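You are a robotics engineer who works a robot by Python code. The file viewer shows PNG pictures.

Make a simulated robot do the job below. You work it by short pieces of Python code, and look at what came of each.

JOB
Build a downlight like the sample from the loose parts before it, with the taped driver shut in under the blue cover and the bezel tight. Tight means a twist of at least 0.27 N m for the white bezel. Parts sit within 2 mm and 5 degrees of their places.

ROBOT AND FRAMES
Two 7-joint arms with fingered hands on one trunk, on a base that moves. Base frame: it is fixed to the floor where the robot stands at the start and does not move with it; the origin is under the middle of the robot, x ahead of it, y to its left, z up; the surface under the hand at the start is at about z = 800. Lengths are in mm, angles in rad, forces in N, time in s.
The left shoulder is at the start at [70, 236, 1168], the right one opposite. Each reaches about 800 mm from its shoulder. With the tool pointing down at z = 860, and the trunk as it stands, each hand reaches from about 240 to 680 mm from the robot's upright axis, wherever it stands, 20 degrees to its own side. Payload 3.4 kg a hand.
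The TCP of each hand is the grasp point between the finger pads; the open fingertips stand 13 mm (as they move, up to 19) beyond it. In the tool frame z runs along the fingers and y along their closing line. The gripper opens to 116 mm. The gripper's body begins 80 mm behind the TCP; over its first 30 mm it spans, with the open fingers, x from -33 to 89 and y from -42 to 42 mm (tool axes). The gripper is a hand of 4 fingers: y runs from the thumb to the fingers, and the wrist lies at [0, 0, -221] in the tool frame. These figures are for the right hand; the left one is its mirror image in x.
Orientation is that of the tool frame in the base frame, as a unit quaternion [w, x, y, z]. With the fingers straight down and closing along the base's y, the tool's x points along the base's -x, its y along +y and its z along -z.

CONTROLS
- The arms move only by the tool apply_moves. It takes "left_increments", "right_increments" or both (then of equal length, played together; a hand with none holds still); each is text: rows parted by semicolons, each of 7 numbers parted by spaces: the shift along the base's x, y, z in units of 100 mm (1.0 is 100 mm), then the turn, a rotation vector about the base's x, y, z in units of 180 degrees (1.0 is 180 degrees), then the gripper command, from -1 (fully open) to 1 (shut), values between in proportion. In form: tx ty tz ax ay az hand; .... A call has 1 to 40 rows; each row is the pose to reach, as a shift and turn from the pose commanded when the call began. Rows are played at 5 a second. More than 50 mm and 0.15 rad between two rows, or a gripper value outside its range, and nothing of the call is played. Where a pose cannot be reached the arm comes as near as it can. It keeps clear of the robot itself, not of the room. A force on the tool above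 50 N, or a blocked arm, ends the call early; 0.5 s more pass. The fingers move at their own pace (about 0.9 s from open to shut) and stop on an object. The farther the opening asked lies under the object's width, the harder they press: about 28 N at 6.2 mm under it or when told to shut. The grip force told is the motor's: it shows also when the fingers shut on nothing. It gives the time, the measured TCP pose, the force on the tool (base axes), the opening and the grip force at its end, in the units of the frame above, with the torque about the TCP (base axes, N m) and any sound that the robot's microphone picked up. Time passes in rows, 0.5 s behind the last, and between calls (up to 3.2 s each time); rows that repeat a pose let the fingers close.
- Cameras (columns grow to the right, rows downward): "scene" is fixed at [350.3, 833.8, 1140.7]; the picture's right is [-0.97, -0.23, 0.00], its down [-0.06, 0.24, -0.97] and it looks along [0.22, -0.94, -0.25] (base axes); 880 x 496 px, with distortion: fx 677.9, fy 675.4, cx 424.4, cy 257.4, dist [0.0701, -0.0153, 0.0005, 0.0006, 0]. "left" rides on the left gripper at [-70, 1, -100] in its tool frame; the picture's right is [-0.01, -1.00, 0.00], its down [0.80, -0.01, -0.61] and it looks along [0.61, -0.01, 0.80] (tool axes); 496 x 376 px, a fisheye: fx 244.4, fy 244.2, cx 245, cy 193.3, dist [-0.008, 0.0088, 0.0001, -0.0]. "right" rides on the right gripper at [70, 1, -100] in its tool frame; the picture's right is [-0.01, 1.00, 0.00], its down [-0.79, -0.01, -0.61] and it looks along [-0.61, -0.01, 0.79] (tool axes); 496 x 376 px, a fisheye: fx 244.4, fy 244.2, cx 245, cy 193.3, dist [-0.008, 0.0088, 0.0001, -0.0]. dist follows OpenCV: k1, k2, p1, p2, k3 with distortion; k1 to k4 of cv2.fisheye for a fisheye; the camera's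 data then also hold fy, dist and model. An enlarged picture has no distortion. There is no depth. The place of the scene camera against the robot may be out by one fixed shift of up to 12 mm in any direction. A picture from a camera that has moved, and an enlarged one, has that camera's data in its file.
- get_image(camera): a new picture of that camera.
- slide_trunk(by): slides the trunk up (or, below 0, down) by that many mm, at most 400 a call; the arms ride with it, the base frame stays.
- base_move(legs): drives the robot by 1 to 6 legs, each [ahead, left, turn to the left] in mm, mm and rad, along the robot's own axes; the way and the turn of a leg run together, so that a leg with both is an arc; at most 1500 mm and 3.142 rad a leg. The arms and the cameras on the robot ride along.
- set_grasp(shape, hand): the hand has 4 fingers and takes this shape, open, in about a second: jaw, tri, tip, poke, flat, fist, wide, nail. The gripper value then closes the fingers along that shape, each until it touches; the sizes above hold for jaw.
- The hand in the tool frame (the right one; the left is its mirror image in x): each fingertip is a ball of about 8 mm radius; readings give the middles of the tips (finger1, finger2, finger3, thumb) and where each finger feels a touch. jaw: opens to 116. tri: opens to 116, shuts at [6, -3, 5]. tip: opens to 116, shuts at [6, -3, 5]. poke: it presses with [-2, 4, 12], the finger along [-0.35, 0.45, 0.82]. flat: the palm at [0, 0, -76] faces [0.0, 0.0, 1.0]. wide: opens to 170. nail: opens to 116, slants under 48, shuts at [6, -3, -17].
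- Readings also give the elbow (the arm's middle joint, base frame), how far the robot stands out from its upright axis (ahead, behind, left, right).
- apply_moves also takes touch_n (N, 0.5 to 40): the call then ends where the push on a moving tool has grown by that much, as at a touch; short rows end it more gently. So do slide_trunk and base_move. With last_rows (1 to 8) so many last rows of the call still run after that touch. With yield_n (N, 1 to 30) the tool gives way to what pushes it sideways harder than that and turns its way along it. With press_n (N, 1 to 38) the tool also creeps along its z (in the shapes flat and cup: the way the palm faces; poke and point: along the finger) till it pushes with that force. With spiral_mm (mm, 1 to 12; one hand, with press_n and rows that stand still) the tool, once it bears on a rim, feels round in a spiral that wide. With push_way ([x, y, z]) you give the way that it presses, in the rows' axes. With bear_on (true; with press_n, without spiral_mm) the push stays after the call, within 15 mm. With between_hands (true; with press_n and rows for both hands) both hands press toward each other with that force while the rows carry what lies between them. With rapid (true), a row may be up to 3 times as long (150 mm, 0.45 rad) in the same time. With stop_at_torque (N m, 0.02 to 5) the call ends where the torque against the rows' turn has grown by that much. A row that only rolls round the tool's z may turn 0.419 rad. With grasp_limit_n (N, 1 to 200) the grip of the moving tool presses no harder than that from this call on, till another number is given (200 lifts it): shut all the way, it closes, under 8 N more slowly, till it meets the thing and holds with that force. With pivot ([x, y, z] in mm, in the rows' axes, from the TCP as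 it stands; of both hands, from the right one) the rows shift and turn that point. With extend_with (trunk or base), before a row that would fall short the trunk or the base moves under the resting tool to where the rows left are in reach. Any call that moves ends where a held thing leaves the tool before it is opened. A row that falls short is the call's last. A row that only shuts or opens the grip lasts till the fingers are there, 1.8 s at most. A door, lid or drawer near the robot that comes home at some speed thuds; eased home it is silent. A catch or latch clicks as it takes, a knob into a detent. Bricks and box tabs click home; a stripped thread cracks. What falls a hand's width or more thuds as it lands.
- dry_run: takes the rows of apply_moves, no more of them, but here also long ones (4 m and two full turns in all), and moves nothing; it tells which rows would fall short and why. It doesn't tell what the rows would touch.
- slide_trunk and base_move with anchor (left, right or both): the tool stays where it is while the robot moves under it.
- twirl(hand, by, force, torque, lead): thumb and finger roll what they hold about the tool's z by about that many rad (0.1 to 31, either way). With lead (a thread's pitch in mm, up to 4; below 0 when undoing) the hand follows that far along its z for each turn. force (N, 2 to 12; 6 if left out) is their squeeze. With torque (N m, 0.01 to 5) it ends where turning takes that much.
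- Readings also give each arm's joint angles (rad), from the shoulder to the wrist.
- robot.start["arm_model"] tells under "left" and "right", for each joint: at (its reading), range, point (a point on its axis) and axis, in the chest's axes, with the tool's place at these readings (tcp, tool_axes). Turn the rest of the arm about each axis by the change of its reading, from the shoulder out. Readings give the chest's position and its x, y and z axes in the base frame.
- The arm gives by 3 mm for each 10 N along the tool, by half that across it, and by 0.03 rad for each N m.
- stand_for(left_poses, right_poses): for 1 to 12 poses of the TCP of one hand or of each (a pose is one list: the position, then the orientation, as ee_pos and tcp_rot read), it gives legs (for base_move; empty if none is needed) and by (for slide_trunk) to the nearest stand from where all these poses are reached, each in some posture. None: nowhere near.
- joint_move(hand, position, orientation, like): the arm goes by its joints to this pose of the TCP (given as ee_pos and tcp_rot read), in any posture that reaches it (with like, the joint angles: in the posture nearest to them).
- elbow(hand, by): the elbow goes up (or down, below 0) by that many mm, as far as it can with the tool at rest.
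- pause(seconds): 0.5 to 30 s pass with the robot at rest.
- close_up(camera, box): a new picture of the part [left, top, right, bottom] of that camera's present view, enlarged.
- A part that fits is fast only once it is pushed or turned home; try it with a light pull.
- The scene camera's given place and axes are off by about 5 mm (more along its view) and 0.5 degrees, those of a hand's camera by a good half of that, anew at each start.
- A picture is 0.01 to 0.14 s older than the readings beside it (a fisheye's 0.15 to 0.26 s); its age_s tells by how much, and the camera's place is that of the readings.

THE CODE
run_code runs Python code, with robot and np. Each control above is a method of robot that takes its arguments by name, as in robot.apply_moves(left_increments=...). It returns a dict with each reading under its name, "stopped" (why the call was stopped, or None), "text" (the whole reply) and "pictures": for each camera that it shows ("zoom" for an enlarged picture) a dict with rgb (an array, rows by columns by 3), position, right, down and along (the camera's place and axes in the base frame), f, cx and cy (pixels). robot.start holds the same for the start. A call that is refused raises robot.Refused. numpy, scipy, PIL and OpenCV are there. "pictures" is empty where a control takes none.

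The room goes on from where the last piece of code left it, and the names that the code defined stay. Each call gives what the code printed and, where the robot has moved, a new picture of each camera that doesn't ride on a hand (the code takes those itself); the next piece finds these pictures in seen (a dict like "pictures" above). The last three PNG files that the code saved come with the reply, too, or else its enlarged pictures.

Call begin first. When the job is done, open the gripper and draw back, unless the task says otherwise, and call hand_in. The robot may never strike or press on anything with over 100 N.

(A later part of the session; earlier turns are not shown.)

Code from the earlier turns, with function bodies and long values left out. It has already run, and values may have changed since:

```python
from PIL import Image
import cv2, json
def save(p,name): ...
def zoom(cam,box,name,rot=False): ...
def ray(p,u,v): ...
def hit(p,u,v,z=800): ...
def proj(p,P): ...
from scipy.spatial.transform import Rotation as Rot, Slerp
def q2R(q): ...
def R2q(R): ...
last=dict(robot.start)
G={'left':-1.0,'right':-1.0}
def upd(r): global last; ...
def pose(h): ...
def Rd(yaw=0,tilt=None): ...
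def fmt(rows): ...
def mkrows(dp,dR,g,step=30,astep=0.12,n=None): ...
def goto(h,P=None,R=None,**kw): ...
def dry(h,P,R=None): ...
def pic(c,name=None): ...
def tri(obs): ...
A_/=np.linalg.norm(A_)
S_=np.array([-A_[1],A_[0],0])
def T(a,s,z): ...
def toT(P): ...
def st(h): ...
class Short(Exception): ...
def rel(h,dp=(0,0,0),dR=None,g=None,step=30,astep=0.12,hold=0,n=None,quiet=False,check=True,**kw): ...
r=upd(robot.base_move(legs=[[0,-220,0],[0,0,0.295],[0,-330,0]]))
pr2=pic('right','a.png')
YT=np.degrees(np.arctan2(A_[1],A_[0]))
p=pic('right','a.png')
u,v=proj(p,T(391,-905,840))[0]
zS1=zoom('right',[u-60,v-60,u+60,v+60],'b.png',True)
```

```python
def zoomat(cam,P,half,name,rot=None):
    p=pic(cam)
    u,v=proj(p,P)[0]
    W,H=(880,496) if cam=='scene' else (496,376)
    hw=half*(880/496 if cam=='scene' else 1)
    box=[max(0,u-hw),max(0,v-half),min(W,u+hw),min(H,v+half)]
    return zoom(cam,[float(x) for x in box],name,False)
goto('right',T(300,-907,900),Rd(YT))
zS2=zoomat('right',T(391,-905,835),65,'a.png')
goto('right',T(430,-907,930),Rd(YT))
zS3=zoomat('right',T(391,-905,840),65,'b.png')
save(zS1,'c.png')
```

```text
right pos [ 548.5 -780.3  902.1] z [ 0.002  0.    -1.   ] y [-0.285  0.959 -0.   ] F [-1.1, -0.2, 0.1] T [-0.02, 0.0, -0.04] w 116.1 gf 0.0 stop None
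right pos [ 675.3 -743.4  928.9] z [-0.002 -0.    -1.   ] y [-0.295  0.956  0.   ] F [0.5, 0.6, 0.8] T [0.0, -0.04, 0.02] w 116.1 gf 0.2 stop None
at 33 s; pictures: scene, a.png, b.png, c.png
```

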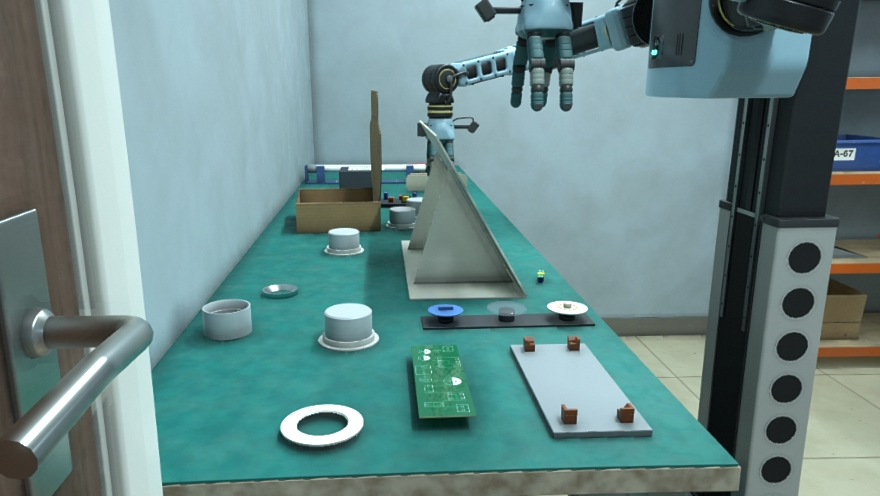

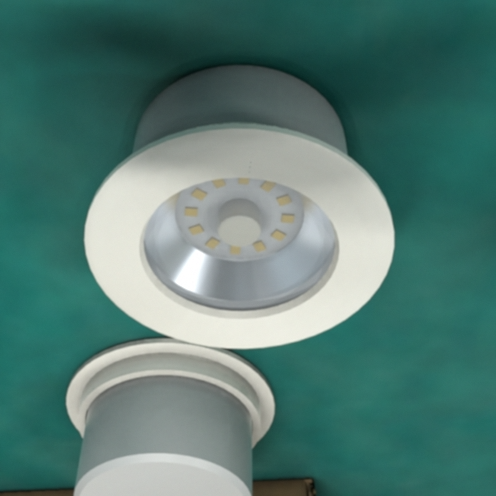

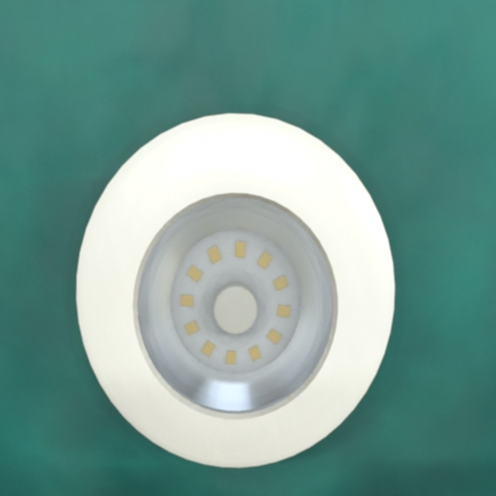

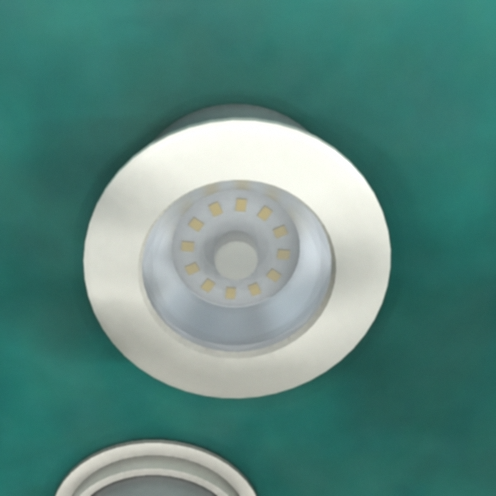

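```python
from scipy.optimize import least_squares
from scipy.ndimage import map_coordinates, gaussian_filter
def circ(c,n=90,ang=None):
    t=np.linspace(0,2*np.pi,n,endpoint=False) if ang is None else np.array(ang)
    P=np.stack([c[3]*np.cos(t),c[3]*np.sin(t),0*t],1)
    if len(c)>4: P[:,2]=P[:,0]*c[4]+P[:,1]*c[5]
    return P+np.array(c[:3])
def rays(p,uv): return np.array([ray(p,u,v) for u,v in uv])
def fit_pts(obs,c0,fix={},loss='soft_l1'):
    # obs: list of (pic, [(u,v)...]); horizontal circle (x,y,z,r) or with tilt (x,y,z,r,gx,gy)
    D=[(np.array(p['position']),rays(p,uv)) for p,uv in obs if len(uv)]
    free=[i for i in range(len(c0)) if i not in fix]
    def full(x):
        c=np.array(c0,float); c[free]=x
        for k,v in fix.items(): c[k]=v
        return c
    def f(x):
        c=full(x); out=[]
        n=np.array([0,0,1.]) if len(c)==4 else np.array([-c[4],-c[5],1.])
        n=n/np.linalg.norm(n)
        for o,d in D:
            t=((c[:3]-o)@n)/(d@n); X=o+d*t[:,None]-c[:3]
            rr=np.linalg.norm(X,axis=1); e=X/rr[:,None]
            tang=np.cross(n,e); m=np.cross(tang,d); m/=np.linalg.norm(m,axis=1)[:,None]
            out.append((rr-c[3])*np.abs((m*e).sum(1)))
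        return np.concatenate(out)
    s=least_squares(f,np.array(c0,float)[free],loss=loss,f_scale=0.2)
    return full(s.x), float(np.median(np.abs(s.fun)))
def edges(p,c,w=6,angs=None,n=120,thr=3,sig=1.0):
    im=gaussian_filter(p['rgb'].astype(float),(sig,sig,0))
    t=np.linspace(0,2*np.pi,n,endpoint=False)
    if angs is not None:
        td=np.degrees(t); m=np.zeros(n,bool)
        for a,b in angs: m|=((td-a)%360)<=((b-a)%360)
        t=t[m]
    uv=proj(p,circ(c,ang=t)); uv2=proj(p,circ(c,ang=t+0.01))
    tg=uv2-uv; tg/=np.linalg.norm(tg,axis=1)[:,None]; nr=np.stack([tg[:,1],-tg[:,0]],1)
    s=np.arange(-w,w+0.01,0.25); out=[]
    for q,nn in zip(uv,nr):
        pts=q+s[:,None]*nn
        if pts.min()<2 or pts[:,0].max()>im.shape[1]-3 or pts[:,1].max()>im.shape[0]-3: continue
        v=np.stack([map_coordinates(im[...,k],[pts[:,1],pts[:,0]],order=1) for k in range(3)],1)
        g=np.linalg.norm(np.gradient(v,axis=0),axis=1)*4
        g=gaussian_filter(g,1.5)
        i=g.argmax()
        if g[i]>thr and 0<i<len(s)-1: out.append(pts[i])
    return out
def fit_auto(pics,c0,fix={},ws=(8,4,3),angs=None,**kw):
    c=np.array(c0,float)
    for w in ws:
        obs=[(p,edges(p,c,w,None if angs is None else angs[i],**kw)) for i,p in enumerate(pics)]
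        c,e=fit_pts(obs,c,fix)
    print('circle',c.round(2),'T',toT(c[:3]),'err',round(e,2),[len(o[1]) for o in obs])
    return c
def overlay(pics,cs,name,pts=None,scale=1):
    ims=[]
    for p in pics:
        im=p['rgb'].copy()
        if scale!=1: im=cv2.resize(im,None,fx=scale,fy=scale,interpolation=cv2.INTER_CUBIC)
        for i,c in enumerate(cs):
            col=[(255,0,0),(255,0,255),(0,0,255),(255,160,0),(0,255,0),(0,255,255)][i%6]
            for u,v in proj(p,circ(c,72)): cv2.circle(im,(int(round((u+.5)*scale-.5)),int(round((v+.5)*scale-.5))),1,col,-1)
        if pts is not None:
            for u,v in proj(p,np.array(pts,float)): cv2.drawMarker(im,(int(round((u+.5)*scale-.5)),int(round((v+.5)*scale-.5))),(255,0,0),cv2.MARKER_CROSS,9,1)
        ims.append(im)
    H=max(i.shape[0] for i in ims)
    ims=[np.pad(i,((0,H-i.shape[0]),(0,0),(0,0))) for i in ims]
    Image.fromarray(np.concatenate(ims,1)).save(name)
c,e=fit_pts([(zS1,[(84,260),(390,258),(232,398),(236,119)]),(zS2,[(85,238),(395,238),(238,348),(240,128)]),(zS3,[(77,290),(395,295),(236,113),(235,468)])],[640,-750,850,45]);print(c,e)
cb=fit_auto([zS1,zS2,zS3],c,ws=(4,3))
print('knob top',tri([(zS1,236,260),(zS2,238,230),(zS3,235,310)]))
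ci,e=fit_pts([(zS1,[(139,260),(336,260),(236,357),(238,180)]),(zS2,[(138,240),(339,240),(238,319),(240,177)]),(zS3,[(133,305),(338,305),(236,193),(235,418)])],[640,-750,850,25]);print(ci,e)
cr,e=fit_pts([(zS1,[(173,245),(299,245),(236,308)]),(zS2,[(175,210),(305,212),(238,262)]),(zS3,[(168,303),(302,303),(236,231),(235,374)])],[640,-750,840,20]);print(cr,e)
c0,e=fit_pts([(zS2,[(240,65),(180,79),(300,80),(142,115),(340,120)]),(zS1,[(240,104),(190,115),(290,117)])],[640,-750,803,35],fix={0:cb[0],1:cb[1]});print(c0,e)
overlay([zS1,zS2,zS3],[cb,ci,cr,c0],'a.png')
```

```text
[ 642.33178416 -752.89403228  834.83075126   41.54948487] 0.14278777043558252
circle [ 642.2  -753.14  835.07   41.45] T [ 396.2 -907.   835.1] err 0.14 [83, 113, 50]
knob top (array([ 643. , -753. ,  826.3]), array([0.8, 0.3, 0.5]))
[ 643.02608325 -753.01468442  835.31886466   27.12496748] 0.10761624072367418
[ 643.2677589  -752.63424539  820.63949558   18.39736842] 0.08254744240646364
[ 642.19590913 -753.13716689  793.72659254   32.36591196] 0.06854414375307771
at 33 s; pictures: a.png
```

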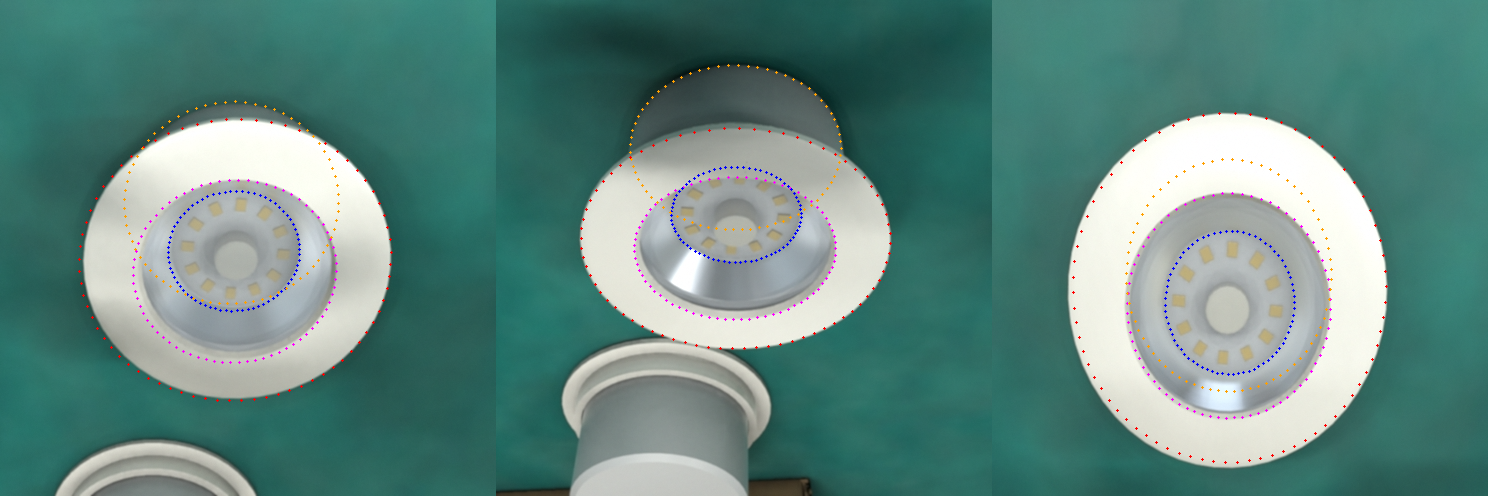

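```python
goto('right',T(330,-880,1150),Rd(YT))
print(last['right_joint angles'],last['right_elbow'])
# track commanded pose
CMD={}
def sync(h=None):
    for k in ([h] if h else ['left','right']): CMD[k]=pose(k)
sync()
def rel(h,dp=(0,0,0),dR=None,g=None,step=30,astep=0.12,hold=0,n=None,quiet=False,check=True,**kw):
    gg=G[h] if g is None else g
    dp=np.array(dp,float); dR=dR if dR is not None else Rot.identity()
    rows=mkrows(dp,dR,gg,step,astep,n)
    rows+= [rows[-1]]*hold
    assert len(rows)<=40,len(rows)
    if check and (np.linalg.norm(dp)>8 or dR.magnitude()>0.05):
        d=robot.dry_run(**{h+'_increments':fmt(rows)},**({'pivot':kw['pivot']} if 'pivot' in kw else {}))
        if 'every row is in reach' not in d['text']: raise Short(d['text'])
    G[h]=gg
    r=upd(robot.apply_moves(**{h+'_increments':fmt(rows)},**kw))
    p,R=CMD[h]
    if 'pivot' in kw: pv=np.array(kw['pivot'],float); p=p+pv-dR.apply(pv)
    CMD[h]=(p+dp,dR*R)
    pm,Rm=pose(h)
    if r['stopped'] or 'press_n' in kw or 'yield_n' in kw or np.linalg.norm(pm-CMD[h][0])>5: sync(h)
    if not quiet: st(h)
    return r
def goto(h,P=None,R=None,**kw):
    p,R0=CMD[h]
    dp=np.zeros(3) if P is None else np.array(P,float)-p
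    dR=None if R is None else R*R0.inv()
    return rel(h,dp,dR,**kw)
def pic(c,name=None):
    r=upd(robot.get_image(camera=c)); p=r['pictures'][c]
    if c!='scene': p['tool']=pose(c); p['cam']=c
    if name: save(p,name)
    return p
r=robot.get_image(camera='left'); print(r.keys())
dry('left',T(330,-235,1000),Rd(YT-170))
dry('left',T(330,-235,1000),Rd(YT+100))
print(toT(pose('left')[0]))
```

```text
right pos [ 572.1 -747.5 1149. ] z [ 0.004  0.001 -1.   ] y [-0.293  0.956 -0.001] F [0.3, 0.8, 0.2] T [-0.03, -0.01, 0.01] w 116.1 gf 0.0 stop None
[1.497, 1.389, -1.155, 2.037, -1.428, 1.88, 2.238] [379.1, -967.0, 1275.7]
dict_keys(['stopped', 'text', 'taken', 'pictures'])
left hand would fall short: row 16, 17, 18, 19, 20 (row 16: joint 7 at its end (1 is at the shoulder); short by 6.0 mm and 0.157 rad; another posture of the arm reaches the last pose; with extend_with the robot looks for a place from which the rows are in reach)
left fingertips at the last pose, as now bent (base frame): [[396.0, -195.0, 995.0], [430.0, -178.0, 995.0], [371.0, -61.0, 995.0], [337.0, -78.0, 995.0]]
every row is in reach
left fingertips at the last pose, as now bent (base frame): [[316.0, -141.0, 995.0], [333.0, -175.0, 995.0], [451.0, -115.0, 995.0], [434.0, -81.0, 995.0]]
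[ 354.1 -236.5 1119.9]
at 35 s; pictures: scene
```

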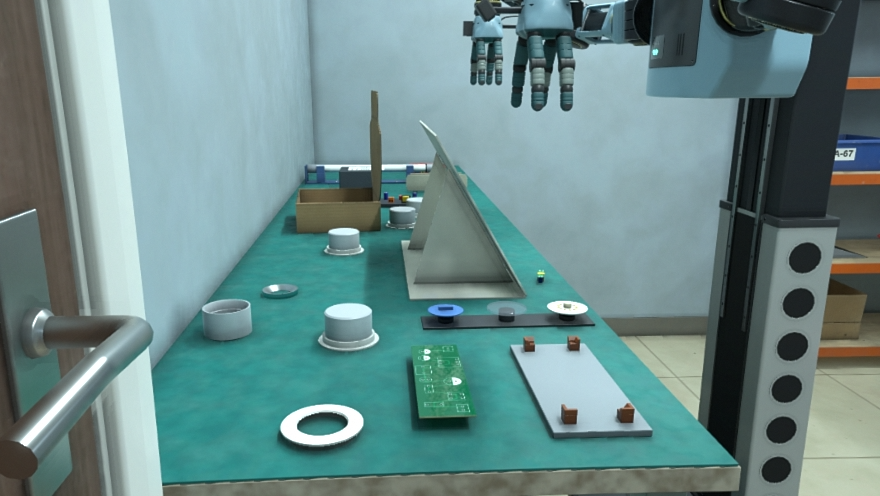

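```python
HE={'left':np.zeros(6),'right':np.zeros(6)}   # correction in the tool frame: shift, rotvec
def corr(p,he=None):
    if 'raw' not in p: p['raw']={k:np.array(p[k]) for k in ('position','right','down','along')}
    if p.get('cam') not in HE: return p
    he=HE[p['cam']] if he is None else he
    Rt=p['tool'][1]; dR=Rot.from_rotvec(Rt.apply(he[3:6]))
    p['position']=p['raw']['position']+Rt.apply(he[:3])
    for k in ('right','down','along'): p[k]=dR.apply(p['raw'][k])
    return p
def pic(c,name=None):
    r=robot.get_image(camera=c); p=dict(r['pictures'][c]); p['cam']=c
    if c!='scene': p['tool']=pose(c)
    if name: save(p,name)
    return corr(p)
def zoom(cam,box,name=None,rot=False):
    r=robot.close_up(camera=cam,box=[float(b) for b in box]); p=dict(r['pictures']['zoom']); p['cam']=cam
    if cam!='scene': p['tool']=pose(cam)
    if name: Image.fromarray(p['rgb'][::-1,::-1] if rot else p['rgb']).save(name)
    return corr(p)
def zoomat(cam,P,mm,name=None):
    p=pic(cam); P=np.array(P,float)
    u,v=proj(p,P)[0]
    half=max(mm/np.linalg.norm(P-p['position'])*p['f'], 31 if cam!='scene' else 41)
    W,H=(880,496) if cam=='scene' else (496,376)
    hw=half*(880/496 if cam=='scene' else 1)
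    return zoom(cam,[max(0,u-hw),max(0,v-half),min(W,u+hw),min(H,v+half)],name)
def mont(ps,name,cols=4,sz=None):
    ims=[p['rgb'] if isinstance(p,dict) else p for p in ps]
    if sz: ims=[cv2.resize(i,None,fx=sz,fy=sz,interpolation=cv2.INTER_AREA) for i in ims]
    H=max(i.shape[0] for i in ims);W=max(i.shape[1] for i in ims)
    ims=[np.pad(i,((0,H-i.shape[0]),(0,W-i.shape[1]),(0,0))) for i in ims]
    cols=min(cols,len(ims))
    while len(ims)%cols: ims.append(np.zeros_like(ims[0]))
    Image.fromarray(np.concatenate([np.concatenate(ims[i:i+cols],1) for i in range(0,len(ims),cols)],0)).save(name)
LED=T(304,-235,815)
cal=[]
def view(h,P,yaw,z,off=(0,0),mm=40):
    R=Rd(YT+yaw); q=np.array(P,float)+R.apply([off[0],off[1],0]); q[2]=z
    goto(h,q,R,quiet=True,hold=2)
    return zoomat(h,P,mm)
for yaw,z,off in [(0,950,(0,0)),(0,870,(0,0)),(0,870,(40,0)),(45,880,(20,15)),(90,870,(0,0)),(90,940,(30,0)),(90,870,(50,-15)),(135,880,(20,0)),(180,870,(0,0)),(180,940,(30,10)),(180,870,(50,0))]:
    try: cal.append(view('left',LED,yaw,z,off))
    except Short as e: print(yaw,z,off,e)
mont(cal,'a.png',4,0.7)
print(last['left_joint angles'])
```

```text
[0.63, 1.089, -1.009, 1.841, -2.033, 1.393, 2.239]
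at 51 s; pictures: scene, a.png
```

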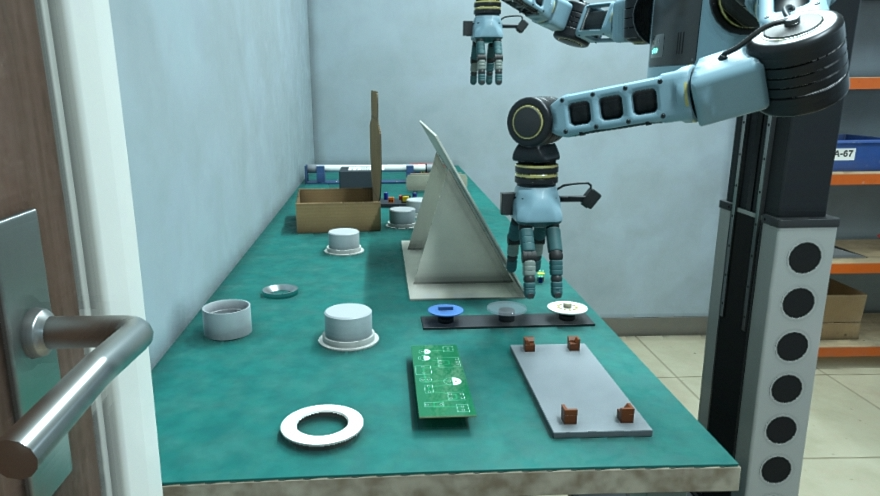

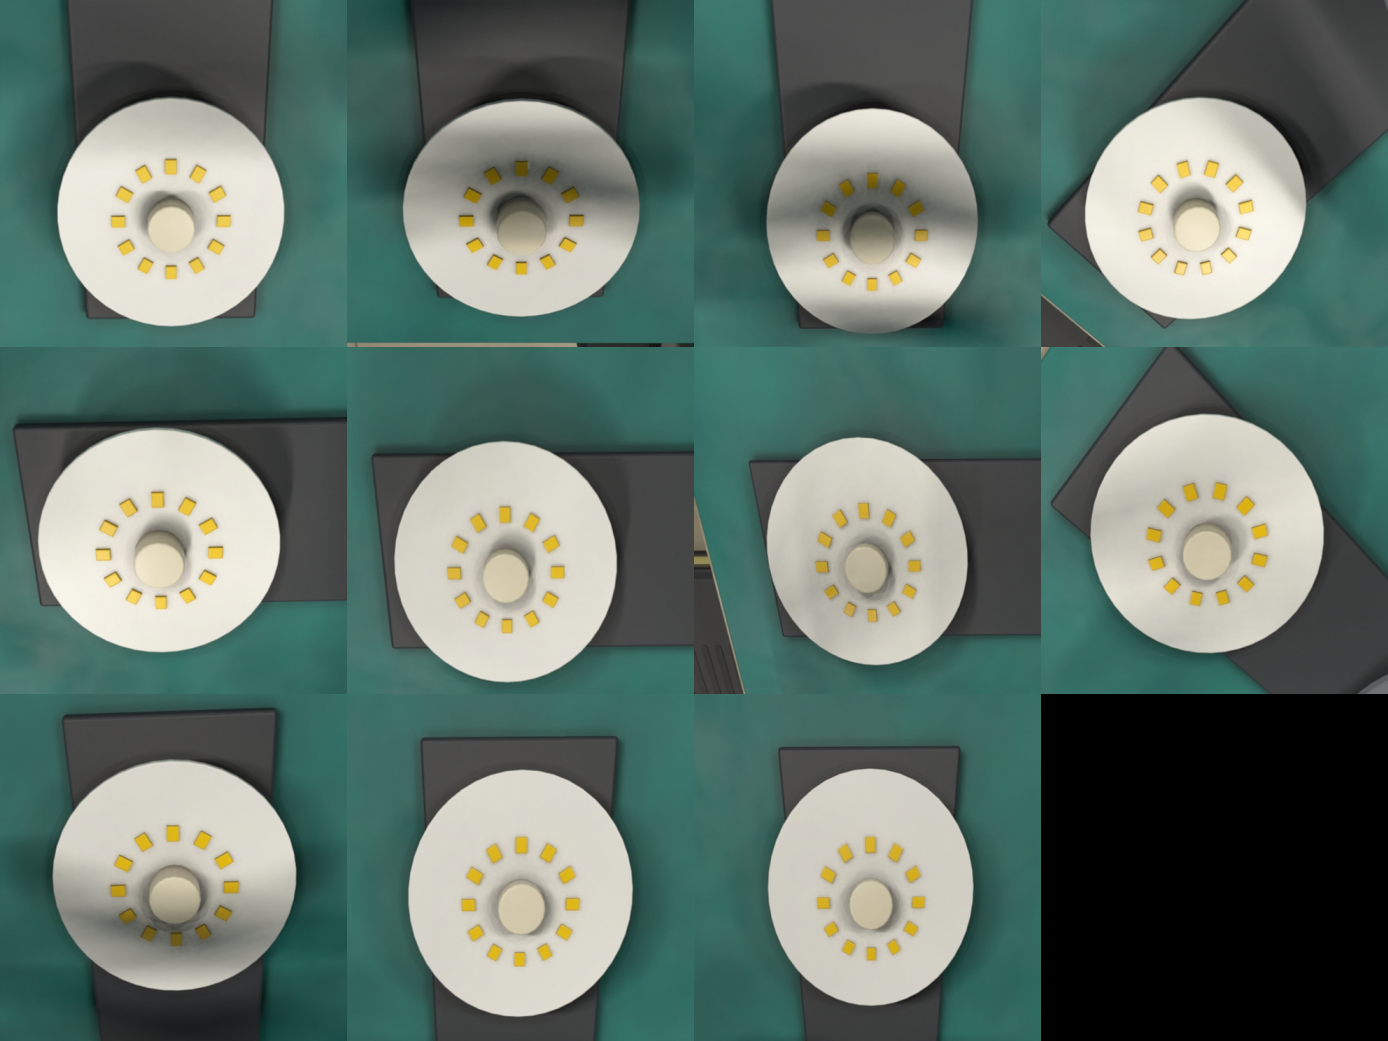

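```python
def viewR(h,P,R,dist,mm=40):
    q=np.array(P,float)-R.apply([0,0,dist]); goto(h,q,R,quiet=True,hold=2); return zoomat(h,P,mm)
goto('left',T(304,-235,920),Rd(YT+180),quiet=True)
for ax,an,yaw in [(S_,-25,180),(S_,15,180),(A_,-22,170),(A_,-22,100),(S_,-22,90)]:
    try: cal.append(viewR('left',LED,Rot.from_rotvec(ax*np.radians(an))*Rd(YT+yaw),95))
    except Short as e: print(an,yaw,e)
goto('left',T(304,-235,920),Rd(YT+90),quiet=True)
def leds(p):
    im=p['rgb'].astype(float)
    m=((im[...,0]-im[...,2])>0.36*im[...,0]+5)&(im[...,0]>im[...,1])
    n,lab,stt,cen=cv2.connectedComponentsWithStats(m.astype(np.uint8))
    return np.array([cen[i] for i in range(1,n) if 80<stt[i,4]<900])
L=[leds(p) for p in cal]; print([len(l) for l in L])
def ba(cal,L,cam,c0):
    N=len(cal)
    def f(x):
        he=x[:6]; c=x[6:9]; r=x[9]; ph=x[10]; out=[]
        t=ph+np.arange(12)*np.pi/6
        P=c+np.stack([r*np.cos(t),r*np.sin(t),0*t],1)
        for i,(p,l) in enumerate(zip(cal,L)):
            q=dict(p); corr(q,he)
            e=x[11+6*i:17+6*i]
            dR=Rot.from_rotvec(e[3:]); tp=p['tool'][0]
            q['position']=tp+dR.apply(q['position']-tp)+e[:3]
            for k in ('right','down','along'): q[k]=dR.apply(q[k])
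            uv=proj(q,P)
            j=np.linalg.norm(l[:,None]-uv[None],axis=2).argmin(1) if IDX[i] is None else IDX[i]
            out.append(((l-uv[j])/0.7).ravel()); out.append(e[:3]/0.5); out.append(e[3:]/0.002)
        out.append(he[:3]/3); out.append(he[3:]/0.006)
        return np.concatenate(out)
    x0=np.r_[np.zeros(6),c0,12.5,np.radians(YT),np.zeros(6*N)]
    IDX=[]
    for p,l in zip(cal,L):
        q=dict(p); corr(q,np.zeros(6))
        X=np.array([hit(q,u,v,c0[2]) for u,v in l]); X-=X.mean(0)
        IDX.append(np.round((np.arctan2(X[:,1],X[:,0])-np.radians(YT))/(np.pi/6)).astype(int)%12)
    s=least_squares(f,x0,x_scale=np.r_[[1,1,1,.002,.002,.002],1,1,1,1,.01,np.tile([1,1,1,.002,.002,.002],N)])
    cov=np.linalg.inv(s.jac.T@s.jac)
    return s,np.sqrt(np.diag(cov))
ok=[i for i,l in enumerate(L) if len(l)==12]
s,sd=ba([cal[i] for i in ok],[L[i] for i in ok],'left',LED)
np.set_printoptions(suppress=True,linewidth=160)
print(s.x[:11].round(4),'\n',sd[:11].round(4),np.sqrt(np.mean(s.fun**2)))
print(s.x[11:].reshape(-1,6).round(4))
mont(cal[11:],'a.png',5,0.6)
```

```text
[12, 12, 12, 12, 12, 12, 13, 12, 12, 12, 12, 12, 12, 12, 12, 12]
[  -3.728     2.5219   -6.0602    0.011    -0.0086   -0.0048  355.9195 -137.6566  822.1149   13.9367    0.3142] 
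 [0.5149 0.5224 1.1513 0.0023 0.0022 0.0042 0.1561 0.1543 0.6696 0.0686 0.0042] 0.9778350205109794
[[ 0.0471 -0.0688  2.2793 -0.0005  0.0014  0.0009]
 [ 0.2304 -0.0447  0.2512  0.0001  0.0003  0.0008]
 [-0.0519  0.6399 -0.4957  0.0005  0.0002  0.0009]
 [-0.0709 -0.9748  1.1653 -0.0012 -0.0004 -0.0016]
 [ 0.769  -0.1541 -0.1354  0.0001 -0.0012 -0.0034]
 [ 0.0675  1.6946 -1.8277  0.003  -0.0002  0.0005]
 [ 1.1904 -0.7695 -0.3458  0.0004 -0.0015 -0.0082]
 [ 0.2634  0.3814  0.0569  0.0016  0.0003 -0.0078]
 [-0.7189 -0.8152 -2.4167 -0.0019  0.0007  0.0011]
 [ 1.0127  0.5422  1.0416  0.0001 -0.0001  0.001 ]
 [-0.4057  0.0514  0.0214  0.0003  0.0008  0.0003]
 [-0.8196  0.622   0.1372  0.0008  0.0011  0.0012]
 [-0.204  -0.8851  0.2309 -0.0016  0.0005  0.0015]
 [-0.3042  0.1961  0.1268 -0.0012  0.0039  0.0099]
 [-1.0055 -0.4157 -0.0892 -0.0016  0.0019  0.0024]]
at 63 s; pictures: scene, a.png
```

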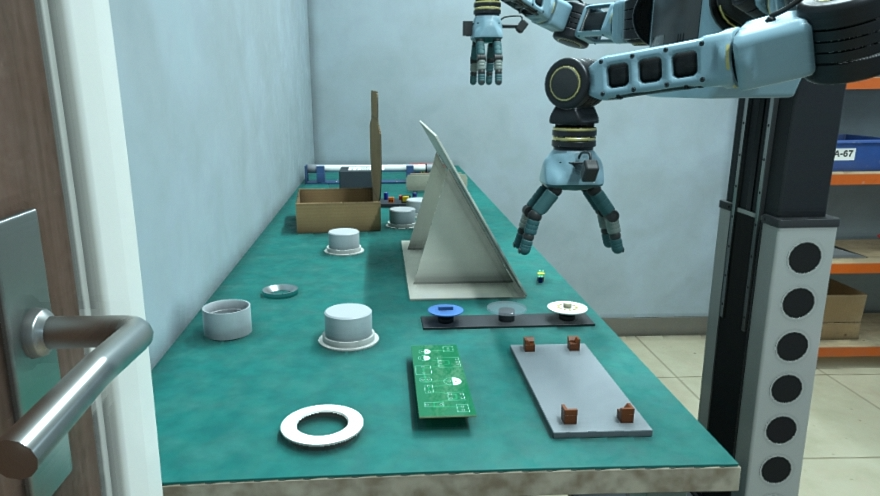

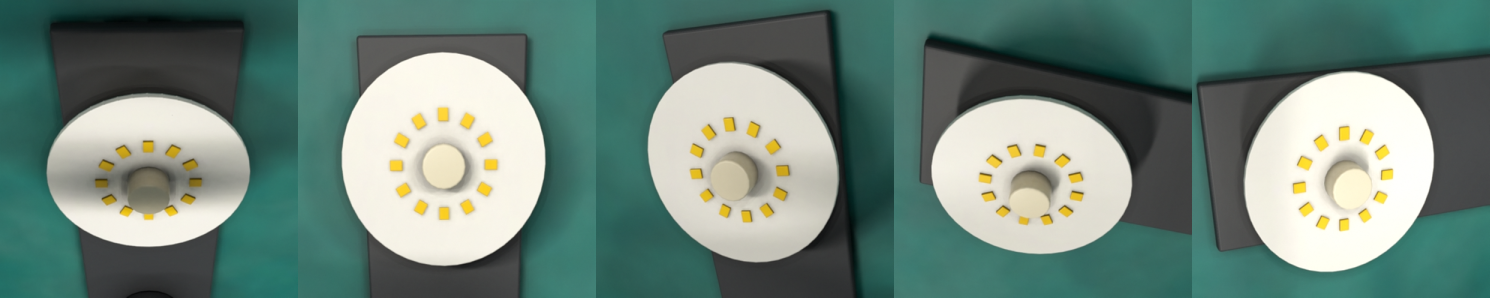

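```python
cmds=[]
for yaw,z,off in [(0,950,(0,0)),(0,870,(0,0)),(0,870,(40,0)),(45,880,(20,15)),(90,870,(0,0)),(90,940,(30,0)),(90,870,(50,-15)),(135,880,(20,0)),(180,870,(0,0)),(180,940,(30,10)),(180,870,(50,0))]:
    R=Rd(YT+yaw); q=LED+R.apply([off[0],off[1],0]); q[2]=z; cmds.append((q,R))
for ax,an,yaw in [(S_,-25,180),(S_,15,180),(A_,-22,170),(A_,-22,100),(S_,-22,90)]:
    R=Rot.from_rotvec(ax*np.radians(an))*Rd(YT+yaw); cmds.append((LED-R.apply([0,0,95]),R))
for p,(q,R) in zip(cal,cmds):
    tp,tR=p['tool']
    print((tp-q).round(1),(tR*R.inv()).as_rotvec().round(4),'mount',tR.inv().apply(p['raw']['position']-tp).round(2),tR.inv().apply(p['raw']['along']).round(4))
def retool(p,q,R):
    n=dict(p); tp,tR=p['tool']; d=R*tR.inv()
    n['raw']={k:d.apply(p['raw'][k]) for k in ('right','down','along')}
    n['raw']['position']=q+d.apply(p['raw']['position']-tp); n['tool']=(q,R)
    return corr(n)
cal2=[retool(p,*c) for p,c in zip(cal,cmds)]
s2,sd=ba([cal2[i] for i in ok],[L[i] for i in ok],'left',LED)
print(s2.x[:11].round(4),'\n',sd[:11].round(4),np.sqrt(np.mean(s2.fun**2)))
print(s2.x[11:].reshape(-1,6).round(4))
```

```text
[ 0.  -0.1  0.2] [-0.002  -0.0003  0.0009] mount [-70.82   1.47 -99.12] [ 0.6055 -0.0071  0.7958]
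[-1.5 -0.7 -0.3] [-0.002  -0.0003  0.0009] mount [ -71.86    1.46 -100.22] [ 0.6063 -0.0057  0.7952]
[0.7 0.5 0.1] [-0.0017 -0.0023  0.0009] mount [ -69.63   -0.02 -100.58] [ 0.6076 -0.007   0.7942]
[-0.4  0.6  0.5] [-0.0034 -0.0021  0.0026] mount [-70.38   0.26 -98.05] [ 0.6061 -0.006   0.7955]
[-0.5  1.2  0.6] [ 0.0016 -0.0012  0.0024] mount [-70.43  -0.   -99.52] [ 0.6057 -0.0018  0.7957]
[-0.2  1.3  0.6] [ 0.0032 -0.0024 -0.0004] mount [-70.24  -0.29 -98.83] [ 0.6068 -0.0051  0.7948]
[-0.7 -0.3 -1.2] [ 0.0028  0.0004 -0.0004] mount [ -71.18   -1.22 -100.  ] [ 0.6078 -0.0038  0.7941]
[-0.6  0.5 -0.4] [-0.0034  0.0029 -0.0017] mount [-69.32   0.04 -99.93] [ 0.6054 -0.0067  0.7959]
[-0.5  1.3 -0.7] [ 0.0034  0.0045 -0.0011] mount [ -68.73    1.88 -100.18] [ 0.6051 -0.0063  0.7961]
[-1.1  2.   1.8] [ 0.0028  0.0085 -0.0011] mount [-69.1    0.37 -98.9 ] [ 0.6064 -0.005   0.7951]
[-0.1  1.5 -0.7] [-0.0006  0.004  -0.0031] mount [ -69.76    0.77 -101.93] [ 0.6052 -0.0078  0.796 ]
[-0.9  0.5  0.2] [ 0.0045  0.003  -0.0012] mount [-68.62   0.81 -99.8 ] [ 0.6064 -0.0052  0.7952]
[-0.4  0.3  0. ] [-0.0048  0.003  -0.0042] mount [ -68.93    1.48 -101.34] [ 0.6079 -0.0074  0.794 ]
[-0.5  1.2  0.2] [0.0029 0.0033 0.0022] mount [-68.7    0.49 -99.61] [ 0.6059 -0.0045  0.7955]
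[-0.1  0.8  0.5] [-0.0043  0.0014 -0.0038] mount [-69.45  -0.12 -99.63] [ 0.6059 -0.0086  0.7955]
[1.  0.2 0.1] [ 0.0032 -0.0011  0.0027] mount [-70.39   0.41 -99.48] [ 0.6086 -0.0052  0.7936]
[  -3.4983    2.0794   -5.1696    0.0131   -0.0101   -0.0025  356.5441 -138.1905  821.2882   13.9092    0.3121] 
 [0.5148 0.5225 1.1538 0.0023 0.0022 0.0042 0.1563 0.1543 0.6722 0.0688 0.0043] 0.9883740067433661
[[ 0.2223 -0.2239  2.2531 -0.0007  0.0011  0.0013]
 [-0.7007 -0.7222  0.2418 -0.0003  0.0008  0.0013]
 [ 1.0492  1.1801 -0.6429  0.0009 -0.0005  0.0013]
 [-0.3534 -0.8868  1.3833 -0.0012 -0.     -0.0006]
 [ 0.4828  0.1871  0.0757  0.     -0.0008 -0.0024]
 [ 0.0761  2.2814 -1.7607  0.004  -0.0003  0.0003]
 [ 0.773  -1.5576 -0.6585 -0.0003 -0.0011 -0.0082]
 [ 0.3572  0.7349 -0.4512  0.0019  0.0005 -0.0083]
 [-1.4549  0.1487 -1.7688  0.      0.0022  0.0004]
 [ 1.4581  0.8953  0.6686  0.0005 -0.0007 -0.0001]
 [-0.622  -0.3002 -0.1224  0.0004  0.0011 -0.0007]
 [-0.4186 -0.3884  0.0522 -0.0005  0.0006  0.0002]
 [-0.0112 -0.4704  0.2186 -0.0013  0.0005  0.0027]
 [-0.5246 -0.1052  0.5881 -0.0025  0.004   0.009 ]
 [-0.3331 -0.7729 -0.077  -0.0021  0.0015  0.003 ]]
at 63 s; pictures: none, as the robot has not moved
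```

```python
def camR(p): return Rot.from_matrix(np.stack([p['raw'][k] for k in ('right','down','along')],1))
mpos=np.mean([p['tool'][1].inv().apply(p['raw']['position']-p['tool'][0]) for p in cal],0)
mrot=Rot.concatenate([p['tool'][1].inv()*camR(p) for p in cal]).mean()
print(mpos,mrot.as_matrix())
MOUNT={'left':(mpos,mrot)}
def settool(p,q,R):
    n=dict(p); mp,mr=MOUNT[p['cam']]; M=(R*mr).as_matrix()
    n['raw']={'position':q+R.apply(mp),'right':M[:,0],'down':M[:,1],'along':M[:,2]}; n['tool']=(q,R)
    return corr(n)
def toolfrom(p):
    mp,mr=MOUNT[p['cam']]; R=camR(p)*mr.inv(); return p['raw']['position']-R.apply(mp),R
for nm,cc in [('cmd',[settool(p,*c) for p,c in zip(cal,cmds)]),('pic',[settool(p,*toolfrom(p)) for p in cal])]:
    s2,sd=ba([cc[i] for i in ok],[L[i] for i in ok],'left',LED)
    print(nm,s2.x[:11].round(4),np.sqrt(np.mean(s2.fun**2)))
    print(s2.x[11:].reshape(-1,6).std(0).round(4))
    if nm=='cmd': print(s2.x[11:].reshape(-1,6).round(4)); sc=s2
for p,(q,R) in zip(cal,cmds):
    tp,tR=toolfrom(p); print((tp-q).round(1),(tR*R.inv()).as_rotvec().round(4))
```

```text
[-69.84639492   0.48660265 -99.81979095] [[-0.00955219  0.79509547  0.60640906]
 [-0.99995438 -0.00757659 -0.00581727]
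 [-0.00003078 -0.60643696  0.79513157]]
cmd [  -3.7309    2.2864   -6.6938    0.0131   -0.0113    0.0022  355.6413 -138.5366  821.6018   13.9909    0.3074] 1.0141882397793824
[0.5759 0.8301 1.0766 0.0015 0.0011 0.0043]
[[ 0.4009 -0.0652  2.0084 -0.0003  0.0007  0.0018]
 [ 0.0853 -0.0272  0.1928  0.0004  0.0005  0.002 ]
 [-0.1766 -0.1831 -0.1146  0.      0.0003  0.0018]
 [-0.3841 -0.7529  0.2987 -0.0008  0.0003 -0.0004]
 [-0.2044  0.7086 -0.3941  0.0006 -0.0005 -0.0039]
 [ 0.1524  2.3518 -2.0735  0.0041 -0.0005  0.0001]
 [ 0.7903 -1.204  -0.7477  0.0001 -0.0012 -0.0086]
 [ 0.5147 -0.069  -0.4659  0.0013  0.0004 -0.0082]
 [-1.5597  0.3206 -2.0779  0.0004  0.0023 -0.    ]
 [ 0.7699  0.9378  1.6431  0.0004  0.0005 -0.    ]
 [-0.3068 -0.2285  0.327   0.0002  0.0002 -0.0005]
 [ 0.2855 -0.3431  0.7166 -0.0005 -0.0002 -0.0001]
 [ 0.1216 -0.5052  0.1299 -0.0011  0.0004  0.0022]
 [ 0.1672 -0.0273  0.5718 -0.0024  0.0036  0.0101]
 [-0.6562 -0.9133 -0.0146 -0.0024  0.0016  0.0024]]
pic [  -3.7315    2.5307   -6.1091    0.011    -0.0086   -0.0049  355.9216 -137.655   822.1511   13.9377    0.3142] 0.9773652268860332
[0.6092 0.7029 1.0748 0.0013 0.0012 0.0041]
[ 0.8  1.  -0.6] [-0.0021 -0.0015  0.0024]
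[0.2 0.9 0.1] [-0.0005  0.0001  0.0027]
[ 0.5 -0.2  1. ] [-0.0018 -0.0007  0.0033]
[ 0.1  1.  -1.3] [-0.0029 -0.002   0.0034]
[-0.7  1.9  0.2] [ 0.002   0.0008 -0.0019]
[ 0.4  1.9 -0.3] [ 0.0025 -0.0021 -0.001 ]
[ 0.3  1.3 -0.9] [ 0.0009  0.0007 -0.0028]
[-0.   0.8 -0.4] [-0.0015  0.0033 -0.0022]
[ 0.8  0.3 -0.5] [ 0.0033  0.0063 -0.0007]
[-0.4  2.2  0.9] [ 0.0025  0.0084 -0.002 ]
[-0.2  1.5  1.3] [ 0.0008  0.006  -0.0023]
[0.3 0.4 0.7] [ 0.0032  0.0026 -0.0012]
[ 1.2 -0.   1.3] [-0.0025  0.0017 -0.0046]
[0.6 1.1 0.1] [0.0026 0.0032 0.0004]
[1.  0.8 0.4] [-0.0032  0.001  -0.001 ]
[ 0.9  0.4 -0. ] [ 0.0009 -0.0013  0.0013]
at 63 s; pictures: none, as the robot has not moved
```

```python
HE['left']=np.array([-3.73,2.4,-6.35,0.012,-0.010,-0.001])
for p in cal: corr(p)
def tips(h): return np.array(last[h+'_fingertips'],float)
def drawtips(p,h,name=None,r=8):
    im=p['rgb'].copy(); q,R=toolfrom(p)
    for t in tips(h):
        P=q+R.apply(t); d=P-p['position']; d/=np.linalg.norm(d); e1=np.cross(d,[0.3,0.1,1]); e1/=np.linalg.norm(e1); e2=np.cross(d,e1)
        a=np.linspace(0,2*np.pi,40,endpoint=False)
        for u,v in proj(p,P+r*(np.outer(np.cos(a),e1)+np.outer(np.sin(a),e2))):
            if abs(u)<3000 and abs(v)<3000: cv2.circle(im,(int(round(u)),int(round(v))),1,(255,0,0),-1)
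    return im
ims=[];sc_=[]
goto('left',T(400,-150,930),Rd(YT+90),quiet=True)
for shape in ('tip','nail'):
    upd(robot.set_grasp(shape=shape,hand='left')); G['left']=-1
    print(shape,'open',last['left_gripper_width'],last['left_fingertips'])
    for g in (0.5,0.8,1.0):
        rel('left',g=g,hold=2,quiet=True,grasp_limit_n=5)
        print(shape,g,last['left_gripper_width'],last['left_fingertips'])
        z=zoomat('left',pose('left')[0],50); ims.append(drawtips(z,'left'))
        sc_.append(zoomat('scene',pose('left')[0]+[0,0,30],75))
mont(ims,'a.png',3); mont(sc_,'b.png',3,0.55)
```

```text
tip open 115.9 [[-18.5, 65.5, 4.6], [19.0, 66.7, 4.4], [18.7, -65.9, 4.9], [-19.4, -66.0, 6.1]]
tip 0.5 28.0 [[-18.9, 22.6, 5.1], [19.8, 21.8, 4.7], [18.5, -22.6, 5.1], [-19.3, -21.6, 5.4]]
tip 0.8 10.9 [[-19.6, 14.0, 3.4], [19.5, 12.9, 3.9], [18.9, -13.2, 3.4], [-19.7, -13.0, 5.0]]
tip 1.0 0.0 [[-19.0, 7.0, 5.3], [18.9, 6.2, 3.7], [19.6, -5.6, 3.9], [-18.6, -5.1, 4.1]]
nail open 113.9 [[-18.3, 62.3, 6.2], [19.1, 62.8, 5.0], [19.3, -62.0, 6.4], [-19.0, -64.1, 5.3]]
nail 0.5 28.5 [[-18.5, 22.3, -17.4], [19.3, 22.9, -17.0], [18.8, -21.8, -17.5], [-18.6, -21.5, -16.8]]
nail 0.8 11.6 [[-19.9, 14.2, -18.5], [19.1, 13.9, -17.5], [18.5, -13.3, -17.1], [-19.1, -13.8, -16.7]]
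nail 1.0 0.0 [[-18.4, 5.8, -17.7], [19.3, 6.6, -16.7], [19.2, -5.5, -17.0], [-18.6, -5.3, -17.7]]
at 77 s; pictures: scene, a.png, b.png
```

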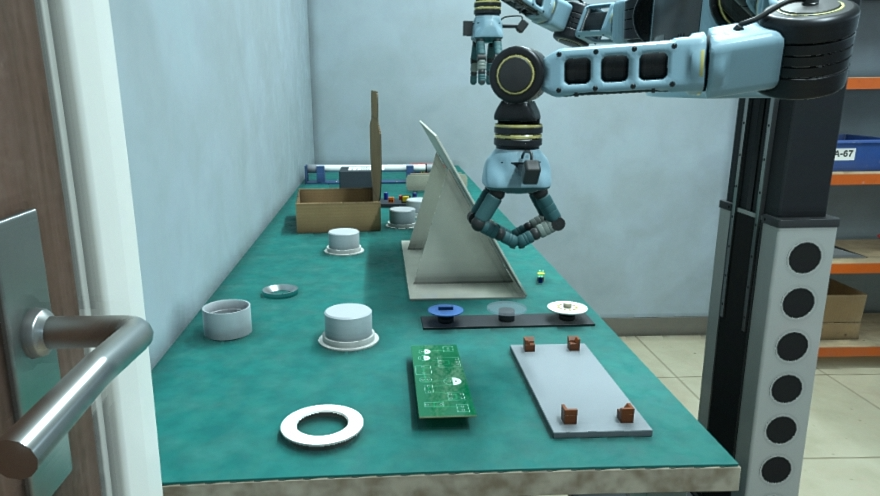

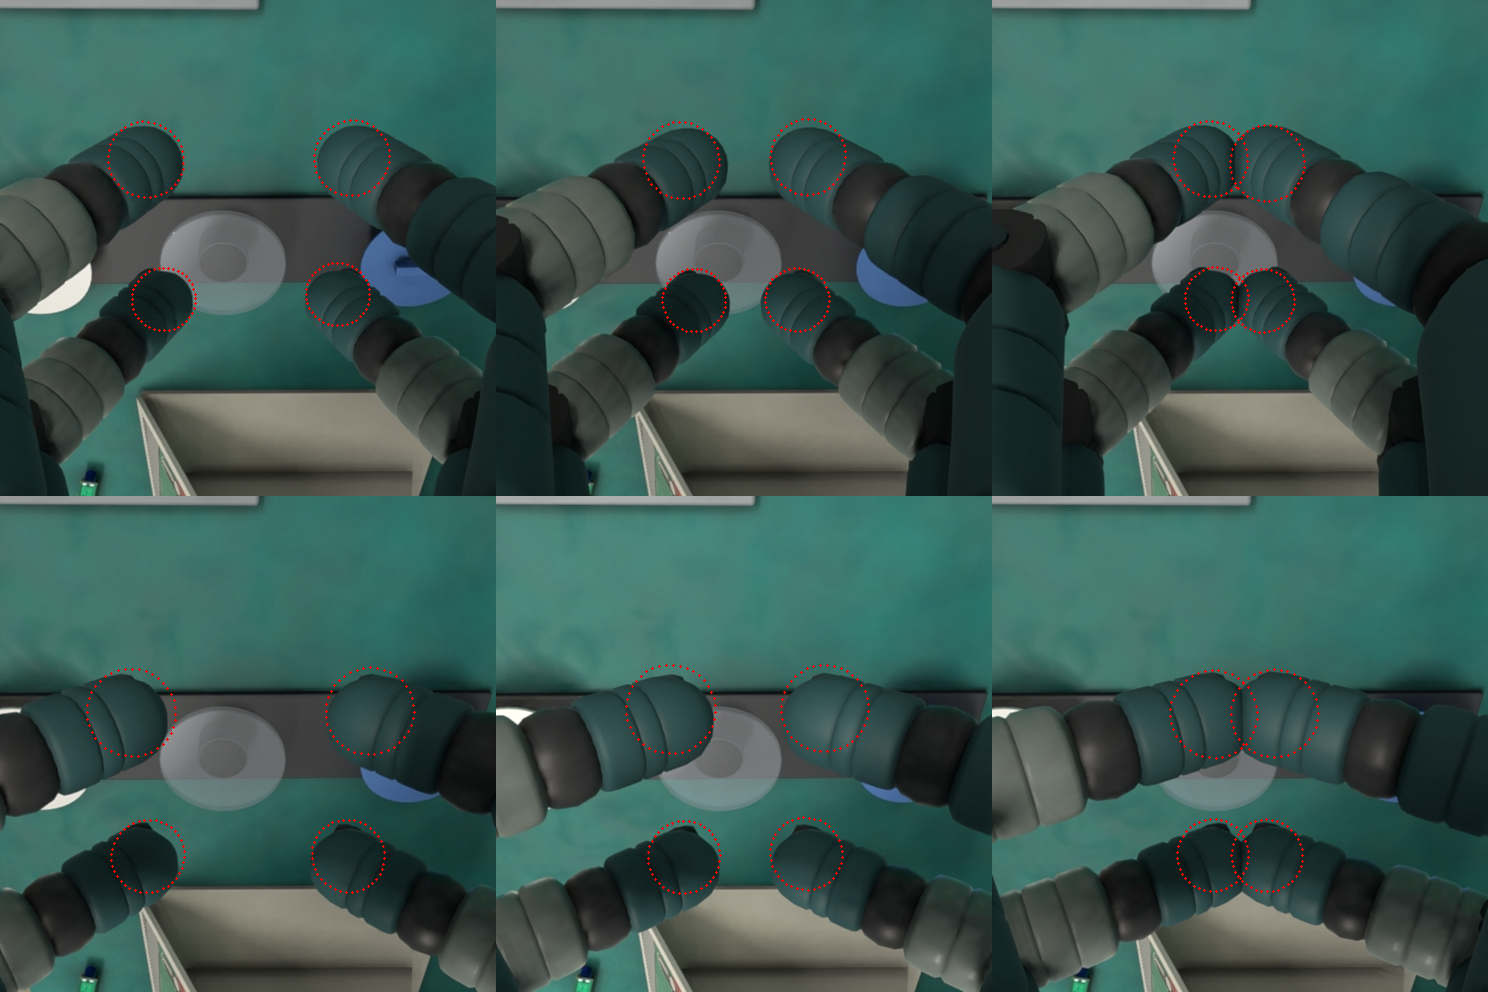

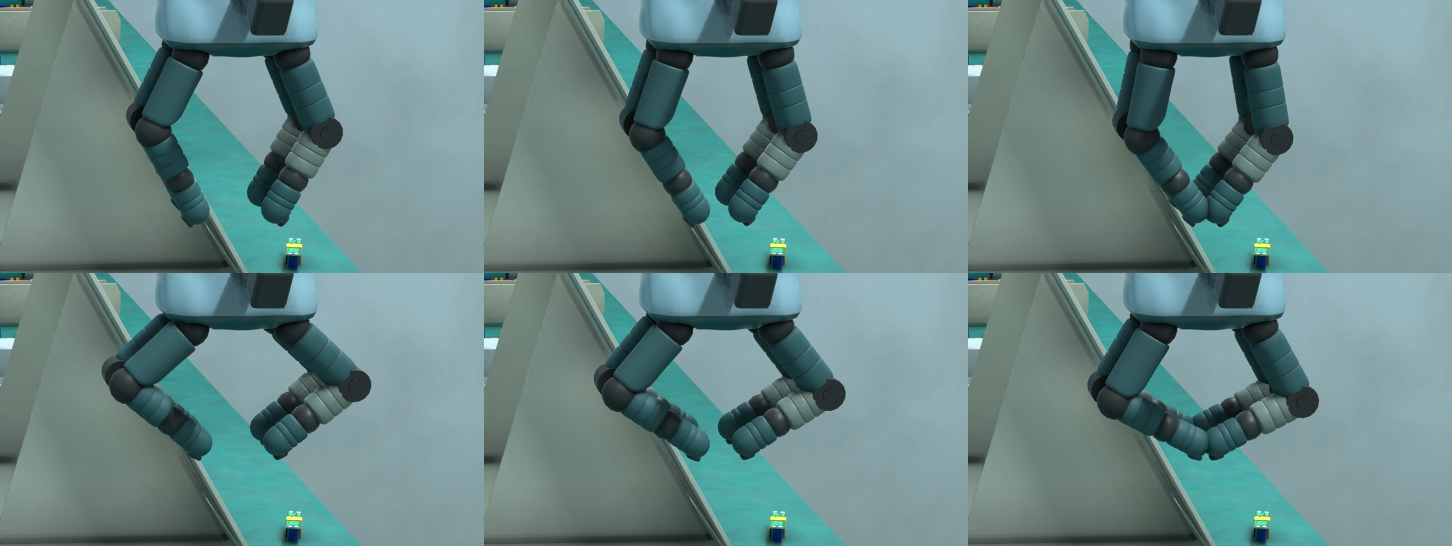

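```python
sc_=[]
for shape in ('tri','jaw','poke'):
    upd(robot.set_grasp(shape=shape,hand='left')); G['left']=-1
    print(shape,'open',last['left_gripper_width'],last['left_fingertips'])
    for g in (0.0,0.8):
        rel('left',g=g,hold=2,quiet=True,grasp_limit_n=5)
        print(shape,g,last['left_gripper_width'],last['left_fingertips'])
        sc_.append(zoomat('scene',pose('left')[0]+[0,0,30],75))
mont(sc_,'b.png',2,0.7)
upd(robot.set_grasp(shape='jaw',hand='left')); G['left']=-1
c=fit_auto(cal,[355.8,-138,821,30.5],ws=(14,6,3)); cLED=c
overlay(cal[1:2]+cal[11:13],[c],'a.png')
```

```text
tri open 114.5 [[-18.6, 64.2, 4.7], [18.9, 62.6, 4.7], [18.6, -63.5, 6.1], [-19.1, -64.7, 6.0]]
tri 0.0 57.2 [[-19.0, 37.5, 5.0], [19.1, 36.1, 4.4], [19.4, -38.1, 4.6], [-19.1, -37.3, 4.4]]
tri 0.8 12.8 [[-18.9, 13.1, 3.7], [18.5, 13.1, 4.0], [18.7, -13.3, 3.2], [-18.2, -14.1, 4.3]]
jaw open 115.7 [[-19.1, 62.3, 6.0], [18.9, 63.3, 6.5], [18.7, -61.7, 5.6], [-18.5, -61.2, 5.6]]
jaw 0.0 57.5 [[-18.8, 37.8, 5.9], [18.6, 36.7, 4.7], [19.4, -35.3, 5.1], [-18.7, -37.4, 5.6]]
jaw 0.8 11.2 [[-18.6, 13.8, 5.1], [18.5, 14.9, 4.7], [18.9, -13.6, 5.1], [-19.4, -14.0, 4.3]]
poke open 0.1 [[-18.3, 12.7, -17.0], [18.5, 12.2, -20.1], [19.1, -11.5, -20.5], [-2.5, 4.2, 4.4]]
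poke 0.0 0.1 [[-18.9, 13.3, -21.2], [18.6, 11.7, -21.1], [19.5, -12.6, -21.4], [-0.7, 0.9, 5.0]]
poke 0.8 0.1 [[-18.9, 13.3, -21.2], [18.6, 11.7, -21.1], [19.5, -12.6, -21.4], [-0.7, 0.9, 5.0]]
circle [ 355.91 -137.73  821.21   29.95] T [ 300.7 -235.   821.2] err 0.2 [50, 120, 51, 31, 60, 29, 17, 28, 84, 22, 35, 114, 40, 39, 118, 27]
at 100 s; pictures: scene, b.png, a.png
```

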